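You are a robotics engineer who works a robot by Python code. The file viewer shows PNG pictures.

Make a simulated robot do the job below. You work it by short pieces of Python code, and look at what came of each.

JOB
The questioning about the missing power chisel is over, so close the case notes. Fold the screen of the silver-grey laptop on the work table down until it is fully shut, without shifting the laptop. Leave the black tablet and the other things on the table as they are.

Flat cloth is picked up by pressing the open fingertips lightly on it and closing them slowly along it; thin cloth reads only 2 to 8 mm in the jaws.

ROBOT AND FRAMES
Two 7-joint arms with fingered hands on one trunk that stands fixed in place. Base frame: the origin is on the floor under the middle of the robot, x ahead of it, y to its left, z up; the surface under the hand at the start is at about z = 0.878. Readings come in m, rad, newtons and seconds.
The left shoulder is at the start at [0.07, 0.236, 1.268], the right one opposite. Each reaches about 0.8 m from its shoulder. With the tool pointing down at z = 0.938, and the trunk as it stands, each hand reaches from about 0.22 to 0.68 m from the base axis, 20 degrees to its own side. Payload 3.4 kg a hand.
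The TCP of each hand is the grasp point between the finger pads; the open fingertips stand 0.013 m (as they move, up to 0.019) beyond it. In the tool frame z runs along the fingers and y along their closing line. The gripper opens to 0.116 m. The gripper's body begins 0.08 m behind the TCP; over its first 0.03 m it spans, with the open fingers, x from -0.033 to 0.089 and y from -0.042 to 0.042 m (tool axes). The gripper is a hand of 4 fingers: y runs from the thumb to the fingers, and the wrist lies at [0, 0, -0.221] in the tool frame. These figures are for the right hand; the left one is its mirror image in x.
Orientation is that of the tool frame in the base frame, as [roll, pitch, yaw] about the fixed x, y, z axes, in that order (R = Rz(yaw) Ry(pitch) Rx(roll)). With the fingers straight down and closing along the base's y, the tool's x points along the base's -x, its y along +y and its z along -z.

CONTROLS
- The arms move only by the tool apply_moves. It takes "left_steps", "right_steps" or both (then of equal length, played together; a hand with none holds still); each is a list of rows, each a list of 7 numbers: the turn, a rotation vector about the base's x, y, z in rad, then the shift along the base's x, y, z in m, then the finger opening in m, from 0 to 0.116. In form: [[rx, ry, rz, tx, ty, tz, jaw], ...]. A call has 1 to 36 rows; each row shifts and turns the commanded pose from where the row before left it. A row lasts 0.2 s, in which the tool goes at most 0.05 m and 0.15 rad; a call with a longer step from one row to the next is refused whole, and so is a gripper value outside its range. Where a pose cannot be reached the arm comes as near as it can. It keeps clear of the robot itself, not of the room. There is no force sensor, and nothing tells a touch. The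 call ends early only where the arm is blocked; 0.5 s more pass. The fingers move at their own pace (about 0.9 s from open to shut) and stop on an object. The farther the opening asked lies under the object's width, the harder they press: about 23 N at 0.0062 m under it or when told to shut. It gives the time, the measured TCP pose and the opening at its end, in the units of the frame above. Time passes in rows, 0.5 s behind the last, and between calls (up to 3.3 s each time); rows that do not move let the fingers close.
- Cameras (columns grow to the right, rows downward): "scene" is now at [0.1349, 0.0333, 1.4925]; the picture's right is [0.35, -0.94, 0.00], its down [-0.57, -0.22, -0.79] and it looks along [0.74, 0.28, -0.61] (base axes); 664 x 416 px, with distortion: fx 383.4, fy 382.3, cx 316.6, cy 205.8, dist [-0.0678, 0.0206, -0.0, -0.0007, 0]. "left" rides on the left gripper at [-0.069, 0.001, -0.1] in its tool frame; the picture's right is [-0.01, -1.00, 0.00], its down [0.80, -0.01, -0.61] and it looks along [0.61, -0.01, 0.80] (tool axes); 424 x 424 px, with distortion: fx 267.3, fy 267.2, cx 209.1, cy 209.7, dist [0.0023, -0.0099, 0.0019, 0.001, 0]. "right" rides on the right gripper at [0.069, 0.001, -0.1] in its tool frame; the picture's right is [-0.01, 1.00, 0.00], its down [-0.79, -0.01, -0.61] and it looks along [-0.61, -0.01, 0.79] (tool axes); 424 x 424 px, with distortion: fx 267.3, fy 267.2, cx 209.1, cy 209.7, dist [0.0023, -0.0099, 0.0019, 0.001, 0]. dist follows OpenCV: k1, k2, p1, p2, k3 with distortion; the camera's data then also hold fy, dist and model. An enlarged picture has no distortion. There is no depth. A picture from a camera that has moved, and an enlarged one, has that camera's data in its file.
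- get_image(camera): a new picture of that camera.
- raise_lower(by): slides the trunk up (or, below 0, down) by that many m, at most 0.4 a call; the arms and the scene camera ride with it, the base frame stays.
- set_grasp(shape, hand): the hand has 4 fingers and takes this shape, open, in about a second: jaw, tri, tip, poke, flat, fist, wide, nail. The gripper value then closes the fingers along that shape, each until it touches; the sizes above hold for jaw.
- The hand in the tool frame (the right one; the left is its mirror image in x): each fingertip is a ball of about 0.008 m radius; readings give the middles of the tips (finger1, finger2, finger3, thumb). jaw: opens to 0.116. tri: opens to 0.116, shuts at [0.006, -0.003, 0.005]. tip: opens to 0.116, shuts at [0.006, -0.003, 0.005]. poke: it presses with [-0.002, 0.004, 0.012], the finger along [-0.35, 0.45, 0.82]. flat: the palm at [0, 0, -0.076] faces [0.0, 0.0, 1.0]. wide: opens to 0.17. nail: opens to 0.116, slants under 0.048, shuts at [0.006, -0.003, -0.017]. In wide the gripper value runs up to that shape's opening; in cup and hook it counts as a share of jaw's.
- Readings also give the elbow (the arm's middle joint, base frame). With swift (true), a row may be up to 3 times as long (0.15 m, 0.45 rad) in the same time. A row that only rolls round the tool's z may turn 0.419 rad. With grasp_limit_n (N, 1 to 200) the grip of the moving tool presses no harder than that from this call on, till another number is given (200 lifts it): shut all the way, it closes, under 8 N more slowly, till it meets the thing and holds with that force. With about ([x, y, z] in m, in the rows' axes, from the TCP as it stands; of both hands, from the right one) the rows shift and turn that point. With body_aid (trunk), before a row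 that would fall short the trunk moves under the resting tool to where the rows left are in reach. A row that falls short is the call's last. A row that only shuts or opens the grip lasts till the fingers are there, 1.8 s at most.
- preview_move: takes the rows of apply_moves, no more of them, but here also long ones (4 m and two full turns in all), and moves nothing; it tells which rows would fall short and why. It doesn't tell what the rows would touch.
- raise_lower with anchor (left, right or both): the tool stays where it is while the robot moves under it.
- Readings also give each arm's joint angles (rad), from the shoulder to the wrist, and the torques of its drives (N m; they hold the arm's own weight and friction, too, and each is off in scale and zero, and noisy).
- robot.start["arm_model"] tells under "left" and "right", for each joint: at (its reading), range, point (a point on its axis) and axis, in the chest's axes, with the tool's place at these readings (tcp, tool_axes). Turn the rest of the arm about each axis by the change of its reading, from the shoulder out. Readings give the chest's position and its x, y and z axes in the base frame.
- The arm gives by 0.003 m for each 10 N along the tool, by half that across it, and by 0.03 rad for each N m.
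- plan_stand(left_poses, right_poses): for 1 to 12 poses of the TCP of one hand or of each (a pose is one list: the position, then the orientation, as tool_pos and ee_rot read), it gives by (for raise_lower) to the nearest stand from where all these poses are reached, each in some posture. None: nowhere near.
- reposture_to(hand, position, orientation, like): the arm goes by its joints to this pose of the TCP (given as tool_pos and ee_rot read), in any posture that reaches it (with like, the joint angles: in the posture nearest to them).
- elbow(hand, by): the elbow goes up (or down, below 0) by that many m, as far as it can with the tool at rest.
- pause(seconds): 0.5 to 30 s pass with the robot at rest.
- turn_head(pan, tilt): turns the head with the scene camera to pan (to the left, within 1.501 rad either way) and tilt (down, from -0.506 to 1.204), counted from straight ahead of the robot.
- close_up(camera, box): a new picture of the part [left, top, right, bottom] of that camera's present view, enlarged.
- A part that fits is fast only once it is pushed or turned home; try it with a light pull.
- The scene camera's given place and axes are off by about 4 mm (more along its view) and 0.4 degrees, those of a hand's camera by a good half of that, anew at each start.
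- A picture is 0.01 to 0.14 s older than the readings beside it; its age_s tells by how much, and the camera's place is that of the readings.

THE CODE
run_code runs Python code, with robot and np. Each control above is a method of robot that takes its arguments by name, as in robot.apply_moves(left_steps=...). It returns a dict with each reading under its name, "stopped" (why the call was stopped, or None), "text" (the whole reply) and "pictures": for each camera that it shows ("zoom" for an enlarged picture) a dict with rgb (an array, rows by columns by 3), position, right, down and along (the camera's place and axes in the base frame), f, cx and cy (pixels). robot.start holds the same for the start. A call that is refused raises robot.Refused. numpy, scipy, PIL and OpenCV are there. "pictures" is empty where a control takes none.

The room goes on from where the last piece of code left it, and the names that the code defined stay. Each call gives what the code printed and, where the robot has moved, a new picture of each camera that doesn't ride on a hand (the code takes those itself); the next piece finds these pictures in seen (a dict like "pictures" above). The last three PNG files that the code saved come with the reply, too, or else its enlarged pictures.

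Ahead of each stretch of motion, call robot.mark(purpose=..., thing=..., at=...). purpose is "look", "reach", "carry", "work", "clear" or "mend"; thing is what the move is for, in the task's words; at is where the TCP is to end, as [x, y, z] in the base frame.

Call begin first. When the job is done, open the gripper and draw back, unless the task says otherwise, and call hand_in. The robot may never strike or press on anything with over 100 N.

Request:
begin()

```text
The code runs in /workdir/runs/start0.
clock: 0.0
left_tool_pos: [0.2962, 0.3749, 1.2307]
left_ee_rot: [-3.139, -0.004, -3.142]
left_finger_gap: 0.1162
left_shape: jaw
left_fingertips: [[-0.0185, 0.0656, 0.0048], [0.019, 0.066, 0.0051], [0.0192, -0.0659, 0.0058], [-0.0184, -0.066, 0.0051]]
left_joint angles: [0.761, 1.866, -0.202, 2.175, -1.042, 1.899, -1.021]
left_joint torques: [2.66, 6.07, 4.97, -2.28, -0.05, 0.0, -0.01]
left_elbow: [0.0412, 0.5005, 1.3424]
right_tool_pos: [0.4514, 0.0736, 1.2905]
right_ee_rot: [-3.14, 0.0, -3.141]
right_finger_gap: 0.1158
right_shape: jaw
right_fingertips: [[0.0199, 0.0658, 0.0056], [-0.019, 0.0666, 0.0047], [-0.0188, -0.0655, 0.0055], [0.019, -0.0667, 0.0056]]
right_joint angles: [2.105, -0.131, -1.497, 0.887, -1.145, 1.892, 2.679]
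right_joint torques: [9.54, 4.64, 4.89, -2.76, 0.07, 0.07, -0.12]
right_elbow: [0.2983, -0.1714, 1.4078]
trunk travel left (down, up): [-0.775, 0.165]
chest position: [0.0019, 0.0031, 1.267]
chest axes: [[1.0, 0.0, -0.002], [0.0, 1.0, -0.0018], [0.002, 0.0018, 1.0]]
head pan, tilt: [0.358, 0.658]
at 0 s; pictures: scene
```

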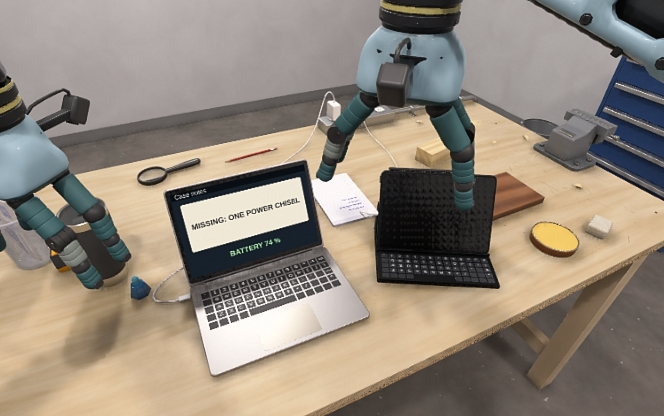

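```python
from PIL import Image
import json
print(robot.start.keys())
s=robot.start['pictures']['scene']
print({k:v for k,v in s.items() if k!='rgb'})
print(robot.start['arm_model'])
imgs={}
for c in ['left','right','scene']:
    r=robot.get_image(camera=c)
    p=r['pictures'][c]; imgs[c]=p
    print(c,{k:v for k,v in p.items() if k!='rgb'})
    Image.fromarray(p['rgb']).resize((p['rgb'].shape[1]*2,p['rgb'].shape[0]*2),Image.LANCZOS).save(f'{c}0.png')
```

```text
dict_keys(['stopped', 'text', 'clock', 'left_tool_pos', 'left_ee_rot', 'left_finger_gap', 'left_shape', 'left_fingertips', 'left_joint angles', 'left_joint torques', 'left_elbow', 'right_tool_pos', 'right_ee_rot', 'right_finger_gap', 'right_shape', 'right_fingertips', 'right_joint angles', 'right_joint torques', 'right_elbow', 'trunk travel left (down, up)', 'chest position', 'chest axes', 'head pan, tilt', 'pictures', 'arm_model'])
{'position': array([0.1349, 0.0333, 1.4925]), 'right': array([ 0.3498, -0.9368,  0.001 ]), 'down': array([-0.5747, -0.2154, -0.7895]), 'along': array([ 0.7398,  0.2756, -0.6138]), 'f': 383.4, 'cx': 316.6, 'cy': 205.8, 'fy': 382.3, 'dist': array([-0.0678,  0.0206, -0.    , -0.0007,  0.    ]), 'model': 'radial', 'age_s': 0.044}
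{'left': {'at': [0.76184, 1.86611, -0.20228, 2.17398, -1.04249, 1.89892, -1.02102], 'range': [[-1.15192, 2.96706], [-0.40143, 2.56563], [-2.56563, 2.56563], [0.03491, 2.51327], [-2.86234, 2.86234], [-2.00713, 2.00713], [-3.00197, 3.00197]], 'point': [[0.0674, 0.1669, 0.0005], [0.0674, 0.2338, 0.0006], [0.0509, 0.3123, 0.018], [0.0365, 0.497, 0.074], [0.1237, 0.4724, 0.1192], [0.2901, 0.3703, 0.186], [0.2903, 0.3704, 0.131]], 'axis': [[0.0, -1.0, -0.0018], [0.7222, -0.0012, 0.6917], [0.2013, -0.9563, -0.2119], [0.5031, 0.2865, -0.8154], [-0.8063, 0.4951, -0.3236], [0.5222, 0.8528, 0.0037], [-0.0031, -0.0024, 1.0]], 'slides': [False, False, False, False, False, False, False], 'tcp': [0.2908, 0.3708, -0.0354], 'tool_axes': [[-1.0, -0.0003, -0.0031], [-0.0003, 1.0, 0.0024], [0.0031, 0.0024, -1.0]]}, 'right': {'at': [2.10469, -0.13055, -1.49767, 0.88698, -1.14424, 1.89141, 2.67873], 'range': [[-1.15192, 2.96706], [-0.40143, 2.56563], [-2.56563, 2.56563], [0.03491, 2.51327], [-2.86234, 2.86234], [-2.00713, 2.00713], [-3.00197, 3.00197]], 'point': [[0.0674, -0.1715, -0.0001], [0.0674, -0.2384, -0.0002], [0.1374, -0.2278, 0.0414], [0.2963, -0.1747, 0.1383], [0.3591, -0.1073, 0.1805], [0.4464, 0.0678, 0.2462], [0.4465, 0.0679, 0.1912]], 'axis': [[0.0, -1.0, -0.0018], [0.5106, 0.0016, -0.8598], [0.8525, 0.1294, 0.5065], [-0.501, -0.0739, 0.8623], [0.423, 0.8483, 0.3186], [-0.8946, 0.4468, -0.0017], [0.0031, 0.0024, -1.0]], 'slides': [False, False, False, False, False, False, False], 'tcp': [0.447, 0.0683, 0.0248], 'tool_axes': [[-1.0, 0.0003, -0.0031], [0.0003, 1.0, 0.0024], [0.0031, 0.0024, -1.0]]}}
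left {'position': array([0.3646, 0.3751, 1.3305]), 'right': array([ 8.5e-03, -1.0e+00,  1.0e-04]), 'down': array([-0.7935, -0.0067,  0.6085]), 'along': array([-0.6085, -0.0053, -0.7935]), 'f': 267.3, 'cx': 209.1, 'cy': 209.7, 'fy': 267.2, 'dist': array([ 0.0023, -0.0099,  0.0019,  0.001 ,  0.    ]), 'model': 'radial', 'age_s': 0.019}
right {'position': array([0.3817, 0.0732, 1.3914]), 'right': array([ 0.0083,  1.    , -0.0027]), 'down': array([ 0.7964, -0.0049,  0.6047]), 'along': array([ 0.6047, -0.0071, -0.7965]), 'f': 267.3, 'cx': 209.1, 'cy': 209.7, 'fy': 267.2, 'dist': array([ 0.0023, -0.0099,  0.0019,  0.001 ,  0.    ]), 'model': 'radial', 'age_s': 0.023}
scene {'position': array([0.1349, 0.0333, 1.4925]), 'right': array([ 0.3498, -0.9368,  0.001 ]), 'down': array([-0.5747, -0.2154, -0.7895]), 'along': array([ 0.7398,  0.2756, -0.6138]), 'f': 383.4, 'cx': 316.6, 'cy': 205.8, 'fy': 382.3, 'dist': array([-0.0678,  0.0206, -0.    , -0.0007,  0.    ]), 'model': 'radial', 'age_s': 0.044}
at 0 s; pictures: left0.png, right0.png, scene0.png
```

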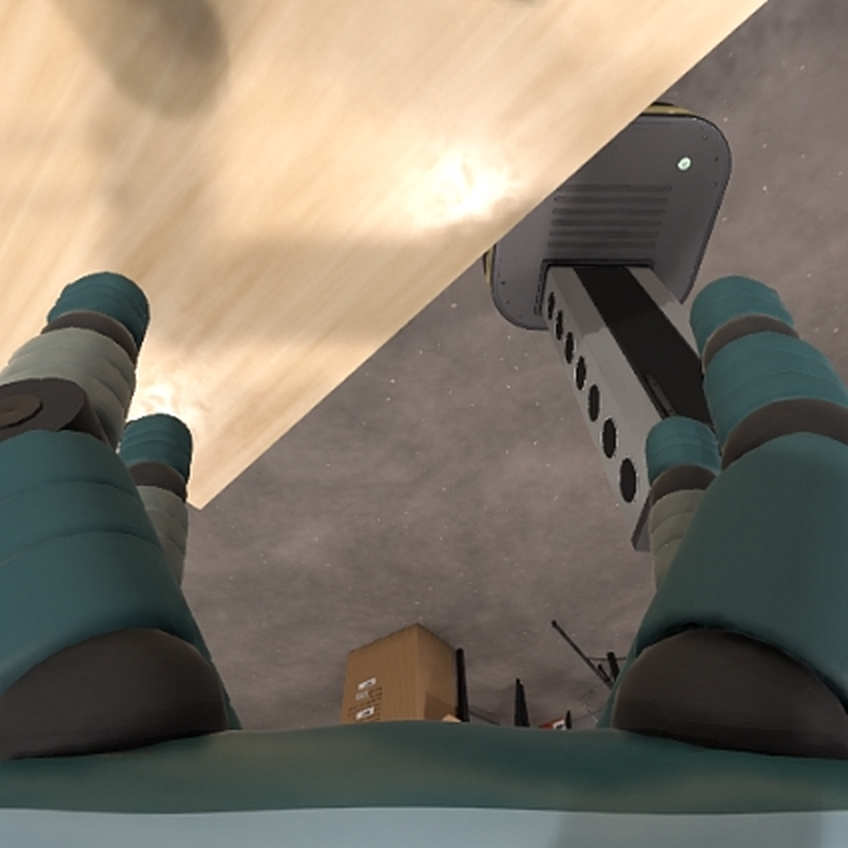

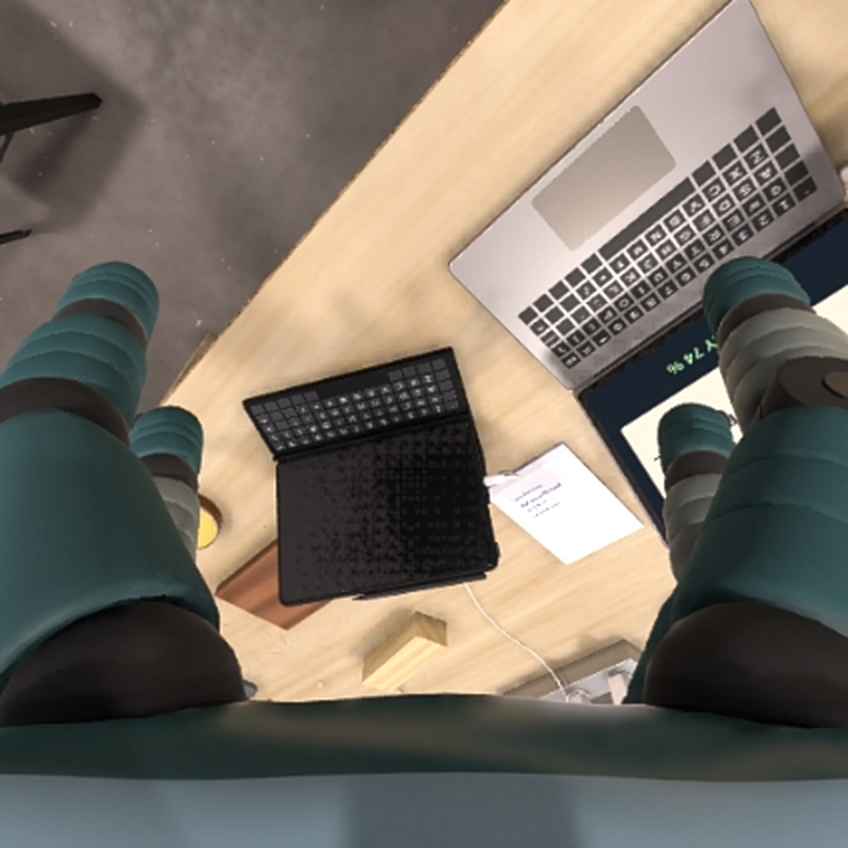

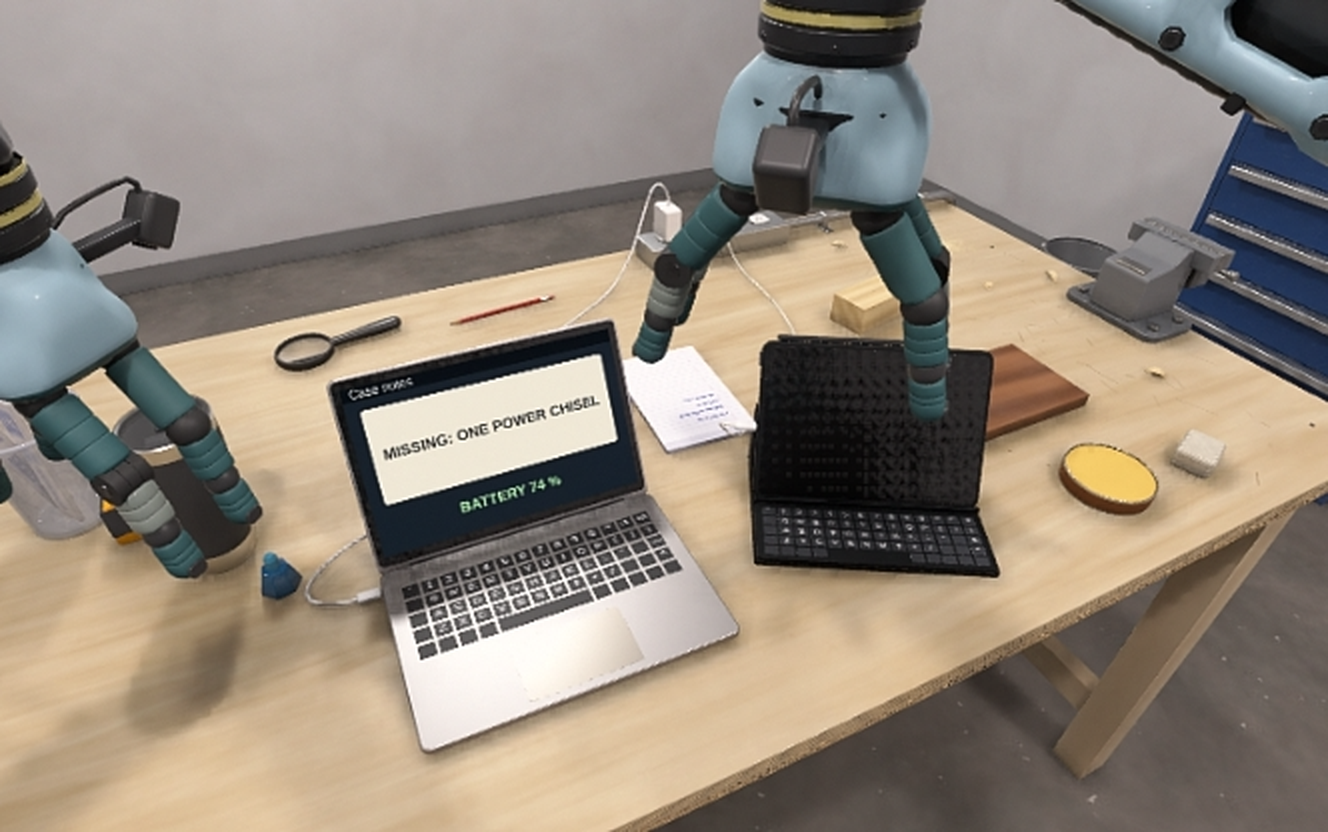

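```python
Z={}
def zoom(cam,box,name):
    r=robot.close_up(camera=cam,box=box)
    p=r['pictures']['zoom']; Z[name]=p
    Image.fromarray(p['rgb']).save(name+'.png')
    print(name,p['rgb'].shape,{k:v for k,v in p.items() if k!='rgb'})
    return p
zoom('scene',[140,140,390,390],'z1')
zoom('right',[204,0,424,220],'z2')
zoom('right',[264,120,424,280],'z3')
```

```text
z1 (415, 664, 3) {'position': array([0.1349, 0.0333, 1.4925]), 'right': array([ 0.3498, -0.9368,  0.001 ]), 'down': array([-0.5747, -0.2154, -0.7895]), 'along': array([ 0.7398,  0.2756, -0.6138]), 'f': 619.7, 'cx': 417.9, 'cy': 108.1, 'age_s': 0.044}
z2 (424, 424, 3) {'position': array([0.3817, 0.0732, 1.3914]), 'right': array([ 0.0083,  1.    , -0.0027]), 'down': array([ 0.7964, -0.0049,  0.6047]), 'along': array([ 0.6047, -0.0071, -0.7965]), 'f': 506.0, 'cx': 10.7, 'cy': 404.5, 'age_s': 0.023}
z3 (424, 424, 3) {'position': array([0.3817, 0.0732, 1.3914]), 'right': array([ 0.0083,  1.    , -0.0027]), 'down': array([ 0.7964, -0.0049,  0.6047]), 'along': array([ 0.6047, -0.0071, -0.7965]), 'f': 705.1, 'cx': -144.6, 'cy': 238.6, 'age_s': 0.023}
at 0 s; pictures: z1.png, z2.png, z3.png
```

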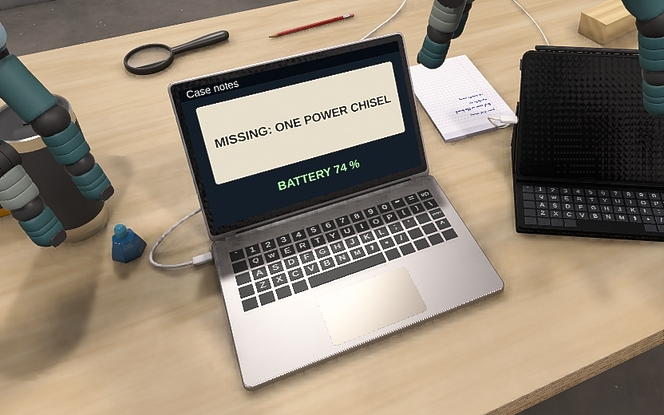

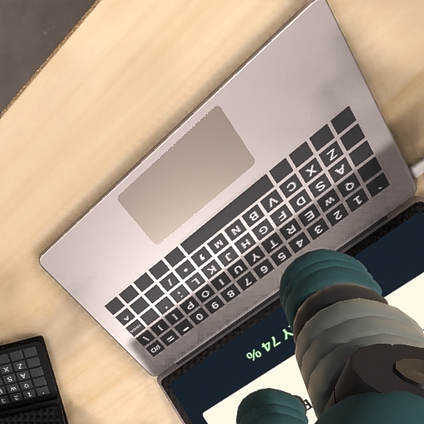

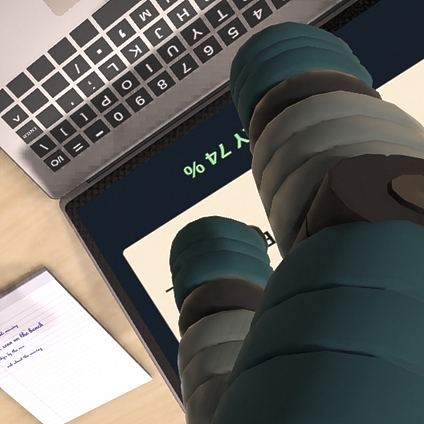

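```python
zoom('scene',[145,170,255,240],'z4')
zoom('scene',[250,140,360,210],'z5')
zoom('scene',[150,260,260,330],'z6')
```

```text
z4 (415, 664, 3) {'position': array([0.1349, 0.0333, 1.4925]), 'right': array([ 0.3498, -0.9368,  0.001 ]), 'down': array([-0.5747, -0.2154, -0.7895]), 'along': array([ 0.7398,  0.2756, -0.6138]), 'f': 2235.7, 'cx': 1018.6, 'cy': 212.1, 'age_s': 0.044}
z5 (415, 664, 3) {'position': array([0.1349, 0.0333, 1.4925]), 'right': array([ 0.3498, -0.9368,  0.001 ]), 'down': array([-0.5747, -0.2154, -0.7895]), 'along': array([ 0.7398,  0.2756, -0.6138]), 'f': 2258.3, 'cx': 400.5, 'cy': 390.2, 'age_s': 0.044}
z6 (415, 664, 3) {'position': array([0.1349, 0.0333, 1.4925]), 'right': array([ 0.3498, -0.9368,  0.001 ]), 'down': array([-0.5747, -0.2154, -0.7895]), 'along': array([ 0.7398,  0.2756, -0.6138]), 'f': 2199.8, 'cx': 981.3, 'cy': -312.8, 'age_s': 0.044}
at 0 s; pictures: z4.png, z5.png, z6.png
```

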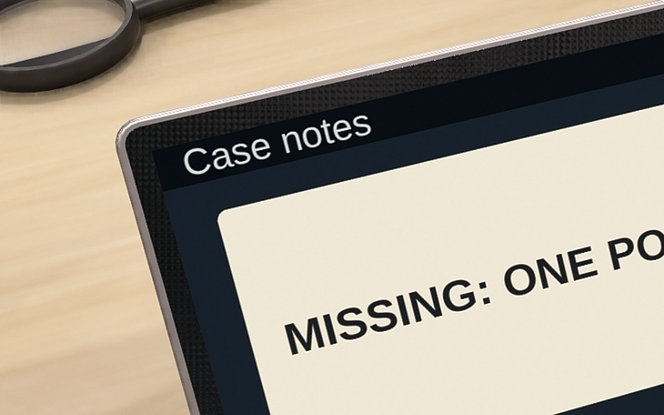

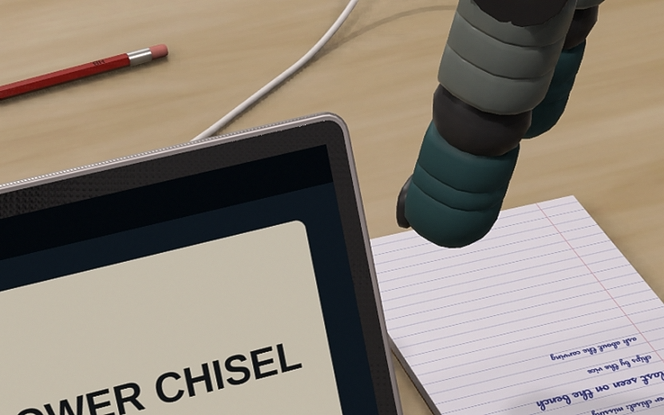

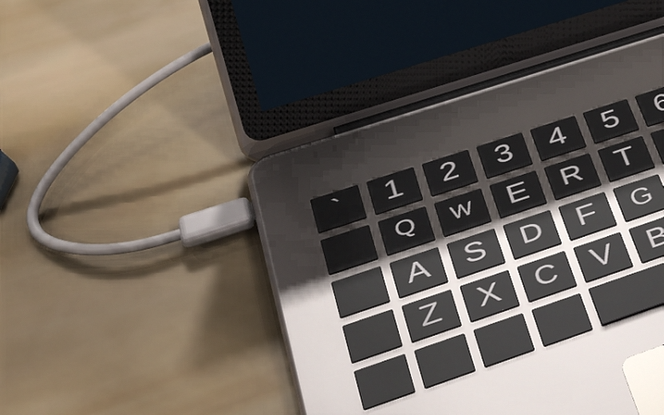

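```python
zoom('scene',[170,325,280,395],'z7')
zoom('scene',[285,220,395,290],'z8')
zoom('scene',[290,275,400,345],'z9')
```

```text
z7 (415, 664, 3) {'position': array([0.1349, 0.0333, 1.4925]), 'right': array([ 0.3498, -0.9368,  0.001 ]), 'down': array([-0.5747, -0.2154, -0.7895]), 'along': array([ 0.7398,  0.2756, -0.6138]), 'f': 2152.1, 'cx': 856.6, 'cy': -675.9, 'age_s': 0.044}
z8 (415, 664, 3) {'position': array([0.1349, 0.0333, 1.4925]), 'right': array([ 0.3498, -0.9368,  0.001 ]), 'down': array([-0.5747, -0.2154, -0.7895]), 'along': array([ 0.7398,  0.2756, -0.6138]), 'f': 2249.8, 'cx': 193.2, 'cy': -83.8, 'age_s': 0.044}
z9 (415, 664, 3) {'position': array([0.1349, 0.0333, 1.4925]), 'right': array([ 0.3498, -0.9368,  0.001 ]), 'down': array([-0.5747, -0.2154, -0.7895]), 'along': array([ 0.7398,  0.2756, -0.6138]), 'f': 2216.3, 'cx': 165.4, 'cy': -402.3, 'age_s': 0.044}
at 0 s; pictures: z7.png, z8.png, z9.png
```

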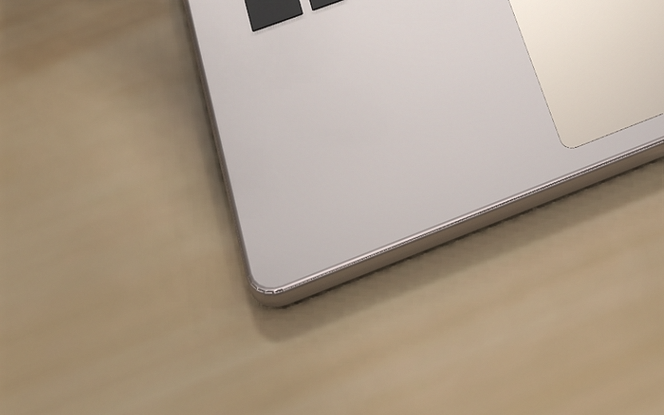

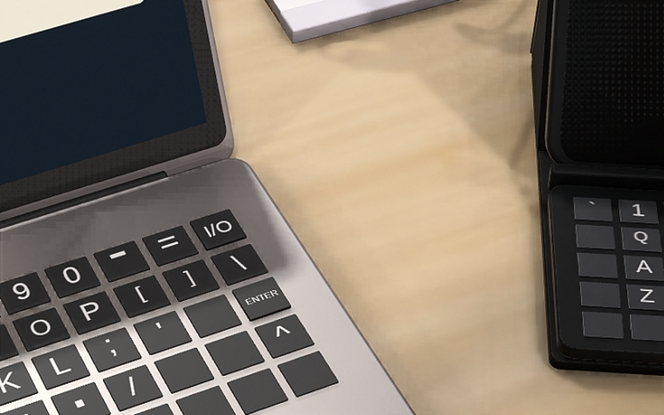

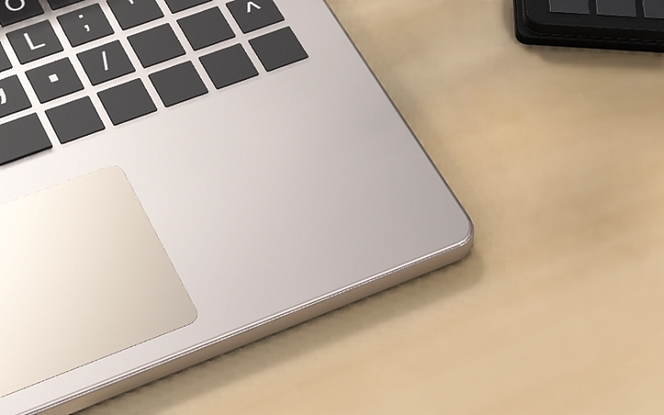

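```python
def ray(p,u,v):
    d=p['along']+p['right']*(u-p['cx'])/p['f']+p['down']*(v-p['cy'])/p.get('fy',p['f'])
    return np.array(p['position']),d/np.linalg.norm(d)
def onz(p,u,v,z):
    o,d=ray(p,u,v); return o+d*(z-o[2])/d[2]
def tri(*rs):
    A=np.zeros((3,3));b=np.zeros(3)
    for o,d in rs:
        M=np.eye(3)-np.outer(d,d);A+=M;b+=M@o
    x=np.linalg.solve(A,b)
    return x,[np.linalg.norm(np.cross(x-o,d)) for o,d in rs]
def proj(p,X):
    d=np.array(X)-p['position'];z=d@p['along']
    return np.array([p['cx']+p['f']*(d@p['right'])/z,p['cy']+p.get('fy',p['f'])*(d@p['down'])/z])
np.set_printoptions(precision=4,suppress=True)
print('FR',tri(ray(Z['z9'],481,236.5),ray(Z['z2'],37,259)))
print('key FR',tri(ray(Z['z9'],309,57),ray(Z['z2'],104,305)))
print('key FL',tri(ray(Z['z7'],252,31),ray(Z['z2'],349,106)))
print('key RL',tri(ray(Z['z6'],310,199),ray(Z['z2'],388,187)))
print('key RR',tri(ray(Z['z8'],229,208),ray(Z['z3'],54,173)))
print('RR',tri(ray(Z['z8'],241,156),ray(Z['z3'],56,201)))
for z in [0.89,0.895]:
    P=[onz(Z['z7'],254.5,299,z),onz(Z['z9'],481,236.5,z),onz(Z['z8'],241,156,z),onz(Z['z6'],248,166,z)]
    print(z,P,[np.linalg.norm(P[i]-P[(i+1)%4]) for i in range(4)])
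```

```text
FR (array([0.5712, 0.0929, 0.9036]), [np.float64(0.0035717280060133133), np.float64(0.0035717280060133124)])
key FR (array([0.6192, 0.1644, 0.9075]), [np.float64(0.0029202596218904048), np.float64(0.00292025962189039)])
key FL (array([0.4406, 0.351 , 0.9042]), [np.float64(0.002144909927358325), np.float64(0.0021449099273584973)])
key RL (array([0.5055, 0.4139, 0.9017]), [np.float64(0.00162930509581986), np.float64(0.0016293050958195103)])
key RR (array([0.6829, 0.226 , 0.9082]), [np.float64(0.0027119952166943097), np.float64(0.0027119952166944693)])
RR (array([0.7091, 0.2312, 0.9094]), [np.float64(0.00322122647540819), np.float64(0.003221226475408182)])
0.89 [array([0.3715, 0.3062, 0.89  ]), array([0.5818, 0.0907, 0.89  ]), array([0.7271, 0.2342, 0.89  ]), array([0.5167, 0.448 , 0.89  ])] [np.float64(0.3011116243148856), np.float64(0.20422550810099682), np.float64(0.29992531781006665), np.float64(0.20299236419399286)]
0.895 [array([0.3695, 0.3039, 0.895 ]), array([0.5781, 0.0902, 0.895 ]), array([0.7222, 0.2325, 0.895 ]), array([0.5136, 0.4446, 0.895 ])] [np.float64(0.2986127726608201), np.float64(0.20253069060638276), np.float64(0.2974363110232612), np.float64(0.20130778025877297)]
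at 0 s; pictures: none, as the robot has not moved
```

```python
from scipy.optimize import least_squares
from scipy.spatial.transform import Rotation as Rot
def pert(p,x):
    q=dict(p);R=Rot.from_rotvec(x[3:6]).as_matrix()
    q['position']=np.array(p['position'])+x[:3]
    for k in['right','down','along']: q[k]=R@p[k]
    return q
def model(m):
    cx,cy,yaw,W,D,zt,th,L,hs,hz=m[:10]
    b=np.array([np.cos(yaw),np.sin(yaw),0]);a=np.array([np.sin(yaw),-np.cos(yaw),0]);up=np.array([0,0,1.])
    c=np.array([cx,cy,zt])
    u=-b*np.cos(th)+up*np.sin(th)
    h=c+b*hs+up*hz
    return dict(FL=c-b*D-a*W/2,FR=c-b*D+a*W/2,RL=c-a*W/2,RR=c+a*W/2,TL=h+u*L-a*W/2,TR=h+u*L+a*W/2,BL=h-a*W/2,BR=h+a*W/2),(c,a,b,u,h)
obs=[('z7','FL',254.5,299),('z9','FR',481,236.5),('z8','RR',241,156),('z6','RL',248,166),('z4','TL',112,126),('z5','TR',343,112),('z6','BL',243,153),('z8','BR',233,142),('z2','FR',37,259),('z3','RR',56,201)]
keys=[(('z9',309,57),('z2',104,305)),(('z7',252,31),('z2',349,106)),(('z6',310,199),('z2',388,187)),(('z8',229,208),('z3',54,173))]
def cam(n,x): return pert(Z[n],x[10:16] if n not in('z2','z3') else x[16:22])
def res(x):
    P,_=model(x);r=[]
    for n,k,u,v in obs:
        p=cam(n,x);r+=list((proj(p,P[k])-[u,v])/p['f']/0.002)
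    for (n1,u1,v1),(n2,u2,v2) in keys:
        r+=list((onz(cam(n1,x),u1,v1,x[5])-onz(cam(n2,x),u2,v2,x[5]))[:2]/0.0015)
    r+=[(x[5]-0.890)/0.004,(x[7]-x[4])/0.003,x[8]/0.004,(x[9]-0.004)/0.003]
    r+=list(x[10:13]/0.003)+list(x[13:16]/0.005)+list(x[16:19]/0.002)+list(x[19:22]/0.003)
    return np.array(r)
x0=np.r_[0.62,0.34,0.78,0.3,0.2,0.89,1.9,0.2,0,0.004,np.zeros(12)]
f=least_squares(res,x0);X=f.x
print(X,np.degrees(X[6]),np.degrees(X[2]),f.cost);print(f.fun)
print(np.sqrt(np.diag(np.linalg.inv(f.jac.T@f.jac)))[:10])
P,(c,a,b,u,h)=model(X);print(P,c,a,b)
```

```text
[ 0.6179  0.3451  0.7757  0.2986  0.2036  0.8909  2.0465  0.1984  0.0034
  0.0026 -0.0015  0.0018 -0.0009  0.003   0.0015  0.0015  0.0007 -0.0008
  0.0001 -0.001  -0.0002 -0.    ] 117.25723924301252 44.44674281550422 5.732075422438263
[ 0.1426  0.2893 -0.9771  0.072  -0.2998 -0.0645 -0.0738 -0.1582 -0.2827
  0.1001  0.0134 -0.9904  0.3429  0.0734  0.6568  0.6808  0.2113  0.5474
 -0.615  -0.5064  0.6497 -0.1248  0.2376 -0.1101 -0.7566  0.5958 -0.2446
 -0.1984  0.2372 -1.7437  0.8587 -0.4647 -0.5048  0.5987 -0.2899  0.6007
  0.2904  0.2931  0.3365 -0.3991  0.0747 -0.3345 -0.0803 -0.008 ]
[0.0035 0.0033 0.0043 0.0024 0.002  0.0037 0.0306 0.0022 0.0023 0.0022]
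{'FL': array([0.368 , 0.3092, 0.8909]), 'FR': array([0.5771, 0.096 , 0.8909]), 'RL': array([0.5133, 0.4517, 0.8909]), 'RR': array([0.7224, 0.2385, 0.8909]), 'TL': array([0.5806, 0.5177, 1.0699]), 'TR': array([0.7897, 0.3046, 1.0699]), 'BL': array([0.5158, 0.4541, 0.8936]), 'BR': array([0.7249, 0.2409, 0.8936])} [0.6179 0.3451 0.8909] [ 0.7002 -0.7139  0.    ] [0.7139 0.7002 0.    ]
at 0 s; pictures: none, as the robot has not moved
```

```python
up=np.array([0,0,1.])
H=c+b*0.001+up*0.003   # hinge axis mid
L=0.201; OFF=-0.035
def Rt(phi):
    z=-up*np.cos(phi)+b*np.sin(phi); y=b*np.cos(phi)+up*np.sin(phi); return np.c_[np.cross(y,z),y,z]
FT=np.array([0,0.066,0.005])
def pose_f(F,phi):
    R=Rt(phi); return F-R@FT,R
def un(th): return -b*np.cos(th)+up*np.sin(th), b*np.sin(th)+up*np.cos(th)
def cur(r,hand='left'): return np.array(r[hand+'_tool_pos']),Rot.from_euler('xyz',r[hand+'_ee_rot']).as_matrix()
def rows_from(p0,poses,jaw=0.116):
    out=[];p,R=p0
    for q,Q in poses:
        out.append([*Rot.from_matrix(Q@R.T).as_rotvec(),*(q-p),jaw]);p,R=q,Q
    return [[float(v) for v in r] for r in out]
top=(P['TL']+P['TR'])/2+a*OFF
phi0=np.radians(14)
Fpre=top+b*0.032+up*0.03
p0=cur(robot.start); p1=pose_f(Fpre,phi0)
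def approach(p0,p1,n):
    out=[];rv=Rot.from_matrix(p1[1]@p0[1].T).as_rotvec()
    c1=p0[0]+(p1[0]-p0[0])*np.array([0.45,0.45,0.1]); c2=p1[0]+np.array([-0.04,-0.005,0.06])
    for i in range(1,n+1):
        t=i/n; s=t*t*(3-2*t)*0.7+0.3*t
        q=(1-s)**3*p0[0]+3*(1-s)**2*s*c1+3*(1-s)*s*s*c2+s**3*p1[0]
        out.append((q,Rot.from_rotvec(rv*s).as_matrix()@p0[1]))
    return out
A=approach(p0,p1,14)
rowsA=rows_from(p0,A)
print(np.array(rowsA)); print(p1)
def arcpose(thd,r=0.176,off=0.013,phi=None):
    u_,n_=un(np.radians(thd))
    if phi is None: phi=phi0*np.clip((thd-40)/70,0,1)
    return pose_f(H+a*OFF+u_*r+n_*off,phi)
Fin=top+b*0.028-up*0.025
B=[pose_f(Fin,phi0)]+[arcpose(t) for t in [110,100,90,80,70,60,50,40,30,20,10,0]]
for q,Q in B:
    w=q-Q[:,2]*0.221
    print(q,w,np.linalg.norm(w-[0.07,0.236,1.268]).round(3),np.linalg.norm(w-[0.45,0.14,1.285]).round(3))
print(robot.preview_move(left_steps=rows_from(p0,A+B))['text'])
```

```text
[[ 0.0073 -0.0032 -0.025   0.0145  0.0016 -0.0015  0.116 ]
 [ 0.0116 -0.0051 -0.0396  0.0228  0.0025 -0.003   0.116 ]
 [ 0.0152 -0.0067 -0.0517  0.0295  0.0033 -0.005   0.116 ]
 [ 0.018  -0.0079 -0.0613  0.0343  0.0038 -0.0074  0.116 ]
 [ 0.0201 -0.0088 -0.0686  0.0372  0.0041 -0.01    0.116 ]
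 [ 0.0216 -0.0095 -0.0735  0.0379  0.0042 -0.0124  0.116 ]
 [ 0.0223 -0.0098 -0.0759  0.0366  0.004  -0.0144  0.116 ]
 [ 0.0223 -0.0098 -0.0759  0.0335  0.0037 -0.0157  0.116 ]
 [ 0.0216 -0.0095 -0.0735  0.0289  0.0032 -0.0161  0.116 ]
 [ 0.0201 -0.0088 -0.0686  0.0235  0.0026 -0.0155  0.116 ]
 [ 0.018  -0.0079 -0.0613  0.0178  0.002  -0.0141  0.116 ]
 [ 0.0152 -0.0067 -0.0517  0.0124  0.0014 -0.0119  0.116 ]
 [ 0.0116 -0.0051 -0.0396  0.0078  0.0009 -0.0091  0.116 ]
 [ 0.0073 -0.0032 -0.025   0.0041  0.0005 -0.0057  0.116 ]]
(array([0.6369, 0.4129, 1.0888]), array([[-0.7002,  0.6927,  0.1727],
       [ 0.7139,  0.6794,  0.1694],
       [ 0.    ,  0.2419, -0.9703]]))
[0.6341 0.4101 1.0338] [0.5959 0.3726 1.2482] 0.544 0.277
[0.5992 0.3758 1.0438] [0.561  0.3384 1.2582] 0.502 0.229
[0.5782 0.3553 1.0562] [0.5454 0.3231 1.2724] 0.483 0.207
[0.5563 0.3338 1.0634] [0.5289 0.3069 1.2811] 0.465 0.185
[0.5342 0.3121 1.0653] [0.5123 0.2906 1.2841] 0.446 0.163
[0.5126 0.2909 1.0619] [0.4961 0.2747 1.2816] 0.428 0.142
[0.492  0.2707 1.0533] [0.481  0.2599 1.2737] 0.412 0.124
[0.4732 0.2523 1.0398] [0.4677 0.2469 1.2607] 0.398 0.111
[0.4567 0.236  1.022 ] [0.4567 0.236  1.243 ] 0.387 0.105
[0.4428 0.2224 0.9982] [0.4428 0.2224 1.2192] 0.376 0.106
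[0.4321 0.2119 0.9714] [0.4321 0.2119 1.1924] 0.371 0.119
[0.4248 0.2048 0.9423] [0.4248 0.2048 1.1633] 0.371 0.14
[0.4213 0.2014 0.9119] [0.4213 0.2014 1.1329] 0.378 0.166
left hand would fall short: row 15 (row 15: joint 1, 2 at its end (1 is at the shoulder); short by 0.01 m and 0.0 rad; another posture of the arm reaches the last pose; with body_aid the robot looks for a place from which the rows are in reach)
left fingertips at the last pose, as now bent (base frame): [[0.48, 0.233, 0.908], [0.453, 0.26, 0.908], [0.359, 0.168, 0.907], [0.386, 0.14, 0.907]]
at 0 s; pictures: scene
```

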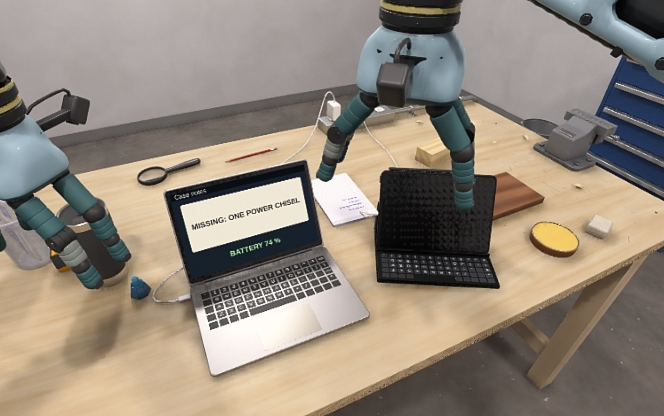

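```python
def plan(phid,off):
    global phi0,OFF
    phi0=np.radians(phid);OFF=off
    top=(P['TL']+P['TR'])/2+a*OFF
    p1=pose_f(top+b*0.032+up*0.03,phi0)
    A=approach(p0,p1,14)
    B=[pose_f(top+b*0.028-up*0.025,phi0)]+[arcpose(t) for t in [110,100,90,80,70,60,50,40,30,20,10,0]]
    return A,B
for phid,off in [(14,-0.05),(17,-0.035),(20,-0.035),(20,-0.05),(24,-0.035),(28,-0.035)]:
    A,B=plan(phid,off)
    r=robot.preview_move(left_steps=rows_from(p0,A+B))
    print(phid,off,r['text'][:330])
print(r.keys())
```

```text
14 -0.05 every row is in reach
left fingertips at the last pose, as now bent (base frame): [[0.469, 0.244, 0.908], [0.443, 0.271, 0.908], [0.349, 0.178, 0.907], [0.375, 0.151, 0.907]]
17 -0.035 every row is in reach
left fingertips at the last pose, as now bent (base frame): [[0.48, 0.233, 0.908], [0.453, 0.26, 0.907], [0.359, 0.168, 0.907], [0.386, 0.14, 0.907]]
20 -0.035 every row is in reach
left fingertips at the last pose, as now bent (base frame): [[0.48, 0.233, 0.907], [0.453, 0.26, 0.907], [0.359, 0.168, 0.907], [0.386, 0.141, 0.907]]
20 -0.05 every row is in reach
left fingertips at the last pose, as now bent (base frame): [[0.47, 0.244, 0.907], [0.443, 0.271, 0.907], [0.349, 0.178, 0.907], [0.376, 0.151, 0.907]]
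24 -0.035 every row is in reach
left fingertips at the last pose, as now bent (base frame): [[0.48, 0.233, 0.908], [0.453, 0.26, 0.908], [0.359, 0.168, 0.907], [0.386, 0.141, 0.907]]
28 -0.035 every row is in reach
left fingertips at the last pose, as now bent (base frame): [[0.48, 0.233, 0.908], [0.453, 0.26, 0.907], [0.359, 0.168, 0.907], [0.386, 0.141, 0.907]]
dict_keys(['stopped', 'text', 'every row is in reach', 'left fingertips at the last pose, as now bent (base frame)', 'pictures'])
at 0 s; pictures: scene
```

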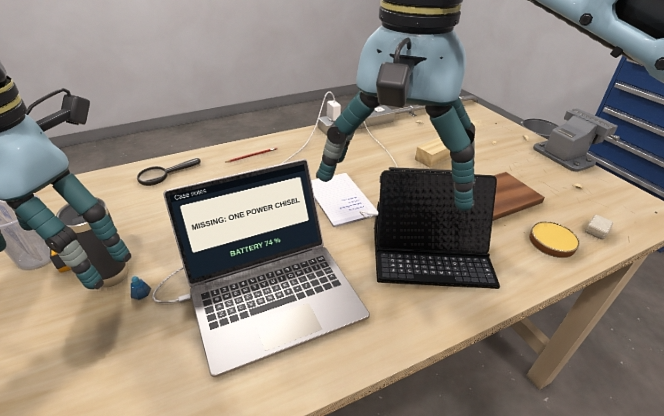

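```python
A,B=plan(20,-0.04)
rowsA=rows_from(p0,A)
print(robot.preview_move(left_steps=rows_from(p0,A+B))['text'][:60])
robot.mark(purpose='reach',thing='screen of the silver-grey laptop',at=[float(v) for v in B[0][0]])
r=robot.apply_moves(left_steps=rowsA)
print(r['text']); cmd=A[-1]; print(cmd)
def snap(tag,cams=('left','right')):
    for cn in cams:
        p=robot.get_image(camera=cn)['pictures'][cn]; imgs[cn+tag]=p
        Image.fromarray(p['rgb']).resize((p['rgb'].shape[1]*2,p['rgb'].shape[0]*2),Image.LANCZOS).save(f'{cn}{tag}.png')
snap('1')
```

```text
every row is in reach
left fingertips at the last pose, as n
clock: 4.1
left_tool_pos: [0.6328, 0.4165, 1.0819]
left_ee_rot: [2.794, 0.005, 2.345]
left_finger_gap: 0.1162
left_shape: jaw
left_fingertips: [[-0.0185, 0.0656, 0.0048], [0.019, 0.066, 0.0051], [0.0192, -0.0659, 0.0058], [-0.0184, -0.066, 0.0051]]
left_joint angles: [-1.016, 2.517, 0.567, 1.121, -1.168, 1.052, -2.094]
left_joint torques: [12.74, 2.49, 4.01, -3.29, -0.29, -0.14, 0.04]
left_elbow: [0.2787, 0.3843, 1.3667]
right_tool_pos: [0.4512, 0.0735, 1.2906]
right_ee_rot: [-3.14, 0.0, -3.141]
right_finger_gap: 0.1158
right_shape: jaw
right_fingertips: [[0.0199, 0.0658, 0.0056], [-0.019, 0.0666, 0.0047], [-0.0188, -0.0655, 0.0055], [0.019, -0.0667, 0.0056]]
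right_joint angles: [2.108, -0.131, -1.496, 0.89, -1.141, 1.894, 2.684]
right_joint torques: [9.47, 4.86, 4.85, -2.74, 0.03, 0.07, -0.13]
right_elbow: [0.2985, -0.174, 1.4057]
left joints allow a turn about the tool's z of: [0.873, -5.061]
trunk travel left (down, up): [-0.775, 0.165]
chest position: [0.0042, 0.0012, 1.268]
chest axes: [[1.0, 0.0, -0.0032], [0.0, 1.0, -0.0015], [0.0032, 0.0015, 1.0]]
head pan, tilt: [0.358, 0.658]
(array([0.6345, 0.4175, 1.082 ]), array([[-0.7002,  0.6708,  0.2442],
       [ 0.7139,  0.658 ,  0.2395],
       [-0.    ,  0.342 , -0.9397]]))
at 4 s; pictures: scene, left1.png, right1.png
```

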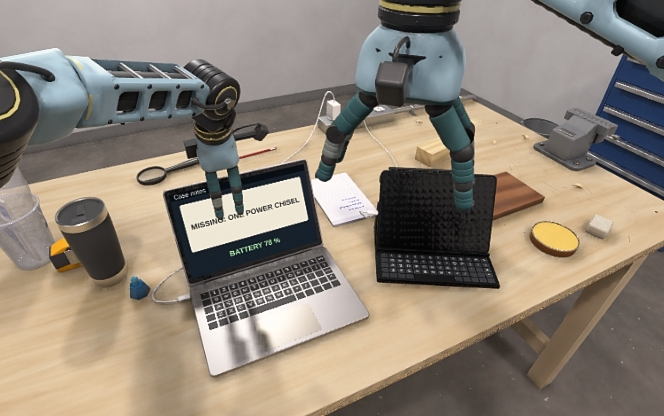

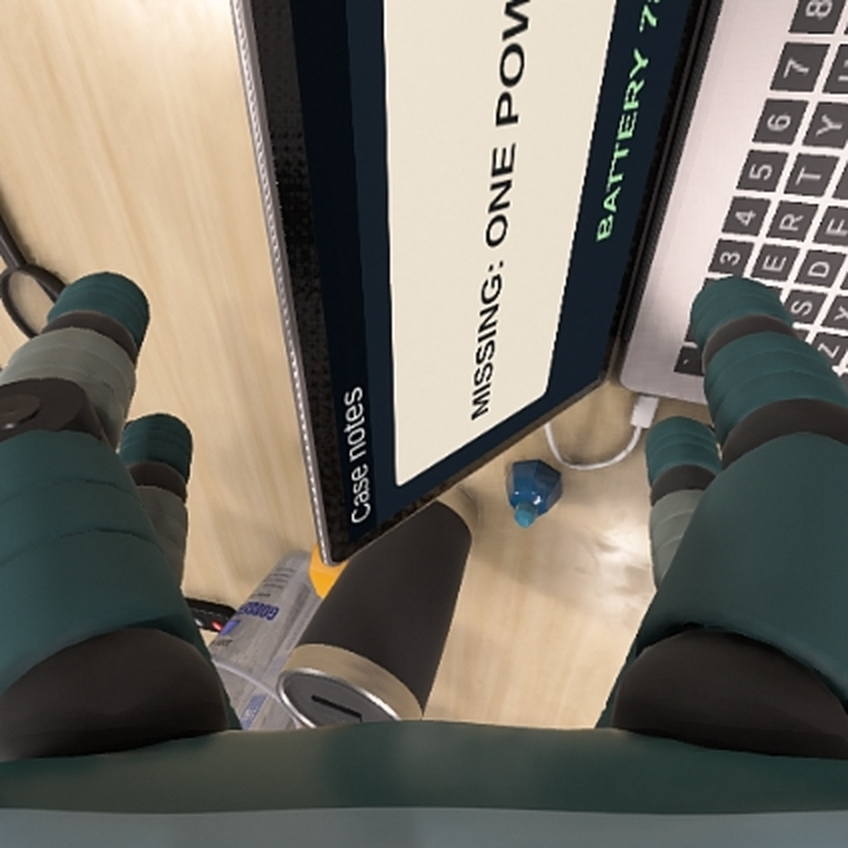

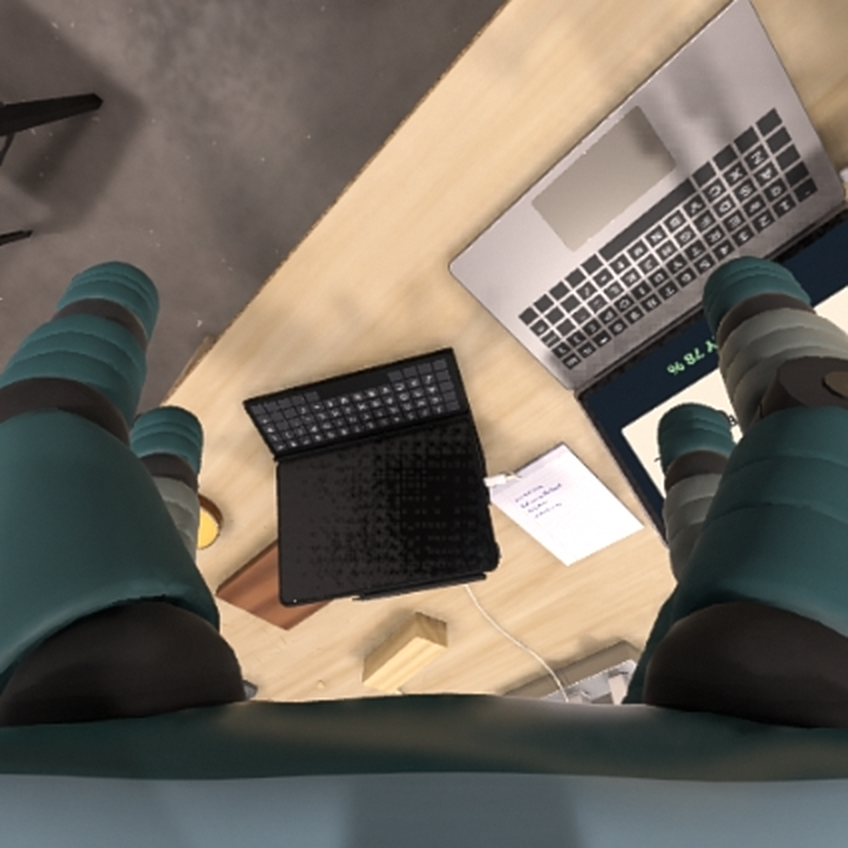

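```python
import cv2
pl=imgs['left1']
for k in ['TL','BL','RL']: print(k,proj(pl,P[k])*2+0.5)
for t in [0.25,0.5,0.6]: print(t,proj(pl,P['TL']*(1-t)+P['TR']*t)*2+.5,proj(pl,P['BL']*(1-t)+P['BR']*t)*2+.5)
zoom('left',[130,220,220,310],'l1')
zoom('left',[270,140,360,230],'l2')
zoom('left',[80,0,190,110],'l3')
```

```text
TL [340.2064 598.3035]
BL [615.1525 400.5292]
RL [621.4854 399.3461]
0.25 [320.8864 448.8578] [649.4604 278.6351]
0.5 [286.5454 183.2193] [697.4852 108.0063]
0.6 [263.9564   8.4868] [722.5386  18.9931]
l1 (424, 424, 3) {'position': array([0.6565, 0.3429, 1.1758]), 'right': array([-0.6639, -0.6661, -0.3399]), 'down': array([-0.7115,  0.4225,  0.5616]), 'along': array([-0.2304,  0.6146, -0.7544]), 'f': 1258.3, 'cx': 372.4, 'cy': -48.0, 'age_s': 0.028}
l2 (424, 424, 3) {'position': array([0.6565, 0.3429, 1.1758]), 'right': array([-0.6639, -0.6661, -0.3399]), 'down': array([-0.7115,  0.4225,  0.5616]), 'along': array([-0.2304,  0.6146, -0.7544]), 'f': 1255.9, 'cx': -285.5, 'cy': 328.5, 'age_s': 0.028}
l3 (424, 424, 3) {'position': array([0.6565, 0.3429, 1.1758]), 'right': array([-0.6639, -0.6661, -0.3399]), 'down': array([-0.7115,  0.4225,  0.5616]), 'along': array([-0.2304,  0.6146, -0.7544]), 'f': 1009.4, 'cx': 494.6, 'cy': 801.2, 'age_s': 0.028}
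at 4 s; pictures: l1.png, l2.png, l3.png
```

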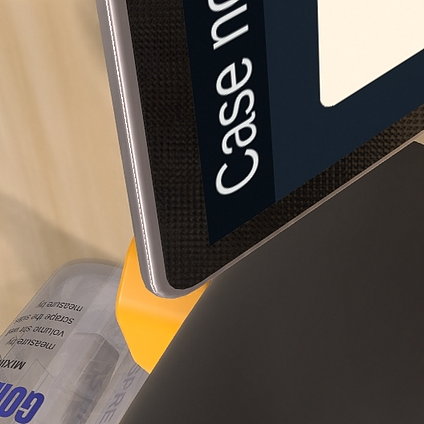

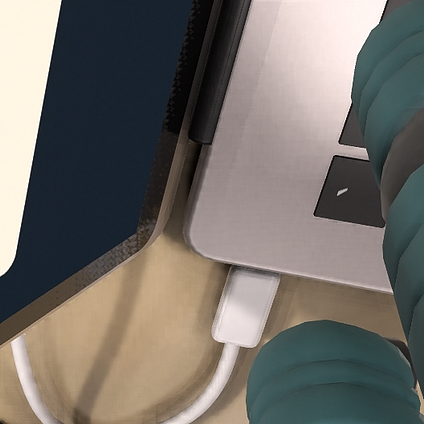

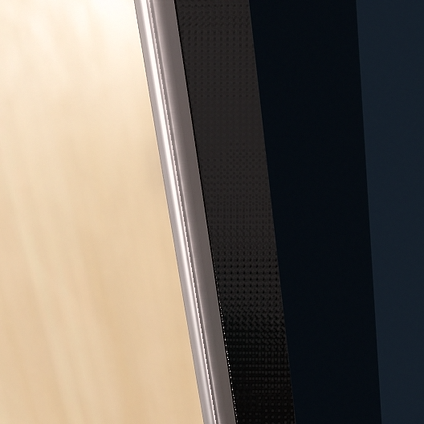

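```python
def cam(n,x):
    if n in('z2','z3'): return pert(Z[n],x[16:22])
    if n[0]=='l': return pert(Z[n],x[22:28])
    return pert(Z[n],x[10:16])
obs2=obs+[('l1','TL',160,304),('l2','RL',183,257),('l2','BL',151,252)]
keys2=keys+[(('z6',310,199),('l2',313,216))]
def res(x):
    P,_=model(x);r=[]
    for n,k,u,v in obs2:
        p=cam(n,x);r+=list((proj(p,P[k])-[u,v])/p['f']/(0.002 if n[0]=='z' else 0.005))
    for (n1,u1,v1),(n2,u2,v2) in keys2:
        r+=list((onz(cam(n1,x),u1,v1,x[5]+0.001)-onz(cam(n2,x),u2,v2,x[5]+0.001))[:2]/0.0015)
    for u,v in [(168,0),(228,424)]:
        o,d=ray(cam('l3',x),u,v);e=P['TR']-P['TL'];nn=np.cross(d,e);nn/=np.linalg.norm(nn);r.append((P['TL']-o)@nn/0.001)
    r+=[(x[5]-0.890)/0.004,(x[7]-x[4])/0.004,x[8]/0.005,(x[9]-0.004)/0.004]
    r+=list(x[10:13]/0.003)+list(x[13:16]/0.005)+list(x[16:19]/0.002)+list(x[19:22]/0.003)+list(x[22:25]/0.002)+list(x[25:28]/0.004)
    return np.array(r)
f=least_squares(res,np.r_[X[:22],np.zeros(6)]);X2=f.x
print(X2,np.degrees(X2[6]),np.degrees(X2[2]),f.cost);print(f.fun)
print(np.sqrt(np.diag(np.linalg.inv(f.jac.T@f.jac)))[:10])
P2,(c2,a2,b2,u2,h2)=model(X2);print(P2,c2,a2,b2,h2)
print('disp corner',tri(ray(cam('l1',X2),210,246),ray(cam('z4',X2),152,150)))
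print('key',tri(ray(cam('l2',X2),313,216),ray(cam('z6',X2),310,199),ray(cam('z2',X2),388,187)))
```

```text
[ 0.6216  0.3453  0.7734  0.3006  0.2049  0.8878  2.06    0.1989  0.0065
  0.0001 -0.0008  0.0016 -0.0014  0.0021  0.0011  0.0004  0.0015 -0.0016
  0.0002 -0.002  -0.0012 -0.0009 -0.0012  0.0009  0.001   0.0015  0.0015
 -0.0001] 118.0295134335448 44.31437350257813 7.685767848831462
[-0.1658  0.3771 -0.6751  0.2835 -0.04   -0.1491 -0.2257 -0.4271  0.0613
  0.142  -0.7102 -0.4502  0.214  -0.5257  0.181   0.5363  0.1461  0.6656
 -0.8889 -0.2858 -0.1376  0.2601 -0.2135 -0.1382  0.664  -0.1049  0.5657
  0.0259  0.3488 -0.1088 -0.7188  0.5138 -0.4268 -0.1415 -0.1525  0.7141
  0.0161  0.1093 -0.5589 -1.5186  1.2921 -0.9673 -0.2677  0.5481 -0.4688
  0.4154  0.2168  0.075   0.7738 -0.8072  0.0754 -0.6744 -0.4147 -0.3059
 -0.5953  0.4418  0.5166  0.3782  0.3685 -0.0214]
[0.002  0.0021 0.0038 0.0017 0.0015 0.0026 0.0106 0.0018 0.0015 0.0017]
{'FL': array([0.3699, 0.3096, 0.8878]), 'FR': array([0.5799, 0.0946, 0.8878]), 'RL': array([0.5166, 0.4528, 0.8878]), 'RR': array([0.7265, 0.2377, 0.8878]), 'TL': array([0.5881, 0.5226, 1.0634]), 'TR': array([0.798 , 0.3075, 1.0634]), 'BL': array([0.5212, 0.4573, 0.8879]), 'BR': array([0.7312, 0.2422, 0.8879])} [0.6216 0.3453 0.8878] [ 0.6986 -0.7155  0.    ] [0.7155 0.6986 0.    ] [0.6262 0.3498 0.8879]
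disp corner (array([0.5901, 0.5109, 1.0558]), [np.float64(0.00033241522197105717), np.float64(0.0003324152219710424)])
key (array([0.5109, 0.4219, 0.889 ]), [np.float64(0.00039470553692598384), np.float64(0.0007911750023834537), np.float64(0.0006600114557635964)])
at 4 s; pictures: none, as the robot has not moved
```

```python
c,a,b=c2,a2,b2
H=c+b*0.003+up*0.0012; L=0.2015; T=0.005; DIN=0.025; OFF=-0.04
phi0=np.radians(22)
def phi_of(thd): return phi0*np.clip((thd-30)/(118-30),0,1)
def arc(thd,extra=0.0):
    phi=phi_of(thd);R=Rt(phi);u_,n_=un(np.radians(thd))
    E=H+a*OFF+u_*L+n_*T
    F1=E+0.009*R[:,1]+DIN*R[:,2]
    F2=E-DIN*u_+0.008*n_
    w=np.clip((thd-(90-np.degrees(phi))+8)/16,0,1)
    return pose_f(F1*w+F2*(1-w)+extra*R[:,1],phi)
pin=arc(118,0.008)
print(cmd[0],pin[0],arc(118)[0],H+un(np.radians(118))[0]*L,(P2['TL']+P2['TR'])/2)
# descent: first a little further back, then down along the fingers
def lerp(p,q,s): return p[0]+(q[0]-p[0])*s, Rot.from_rotvec(Rot.from_matrix(q[1]@p[1].T).as_rotvec()*s).as_matrix()@p[1]
D=[]
for s in [0.15,0.4,0.68,0.9,1.0]:
    q,Q=lerp(cmd,pin,s); D.append((q+b*0.004*np.sin(np.pi*s),Q))
W1=[arc(118,0.003)]+[arc(t) for t in [117,114.5,111,107,103,99,96,94]]
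rest=[arc(t) for t in range(88,-1,-8)]
print(np.array(rows_from(cmd,D+W1)))
pv=robot.preview_move(left_steps=rows_from(cmd,D+W1+rest));print(pv['text'])
```

```text
[0.6345 0.4175 1.082 ] [0.6395 0.4186 1.0276] [0.6342 0.4135 1.0246] [0.6914 0.4134 1.0669] [0.693  0.4151 1.0634]
[[ 0.0037 -0.0037 -0.0003  0.002   0.0014 -0.0082  0.116 ]
 [ 0.0061 -0.0062 -0.0006  0.0027  0.0017 -0.0136  0.116 ]
 [ 0.0068 -0.007  -0.0006  0.0011  0.     -0.0152  0.116 ]
 [ 0.0054 -0.0055 -0.0005 -0.0004 -0.0012 -0.012   0.116 ]
 [ 0.0024 -0.0025 -0.0002 -0.0004 -0.0007 -0.0054  0.116 ]
 [-0.     -0.     -0.     -0.0033 -0.0032 -0.0019  0.116 ]
 [-0.003   0.0031 -0.     -0.0043 -0.0042  0.0008  0.116 ]
 [-0.0076  0.0078  0.     -0.0059 -0.0058  0.0045  0.116 ]
 [-0.0107  0.0109 -0.     -0.0085 -0.0083  0.0057  0.116 ]
 [-0.0122  0.0125  0.     -0.0099 -0.0097  0.0057  0.116 ]
 [-0.0122  0.0125 -0.     -0.0101 -0.0099  0.0048  0.116 ]
 [-0.0122  0.0125  0.     -0.0103 -0.01    0.0039  0.116 ]
 [-0.0091  0.0094 -0.     -0.0078 -0.0076  0.0023  0.116 ]
 [-0.0061  0.0062 -0.     -0.0052 -0.0051  0.0012  0.116 ]]
every row is in reach
left fingertips at the last pose, as now bent (base frame): [[0.481, 0.238, 0.902], [0.455, 0.265, 0.902], [0.36, 0.173, 0.902], [0.387, 0.146, 0.902]]
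at 4 s; pictures: scene
```

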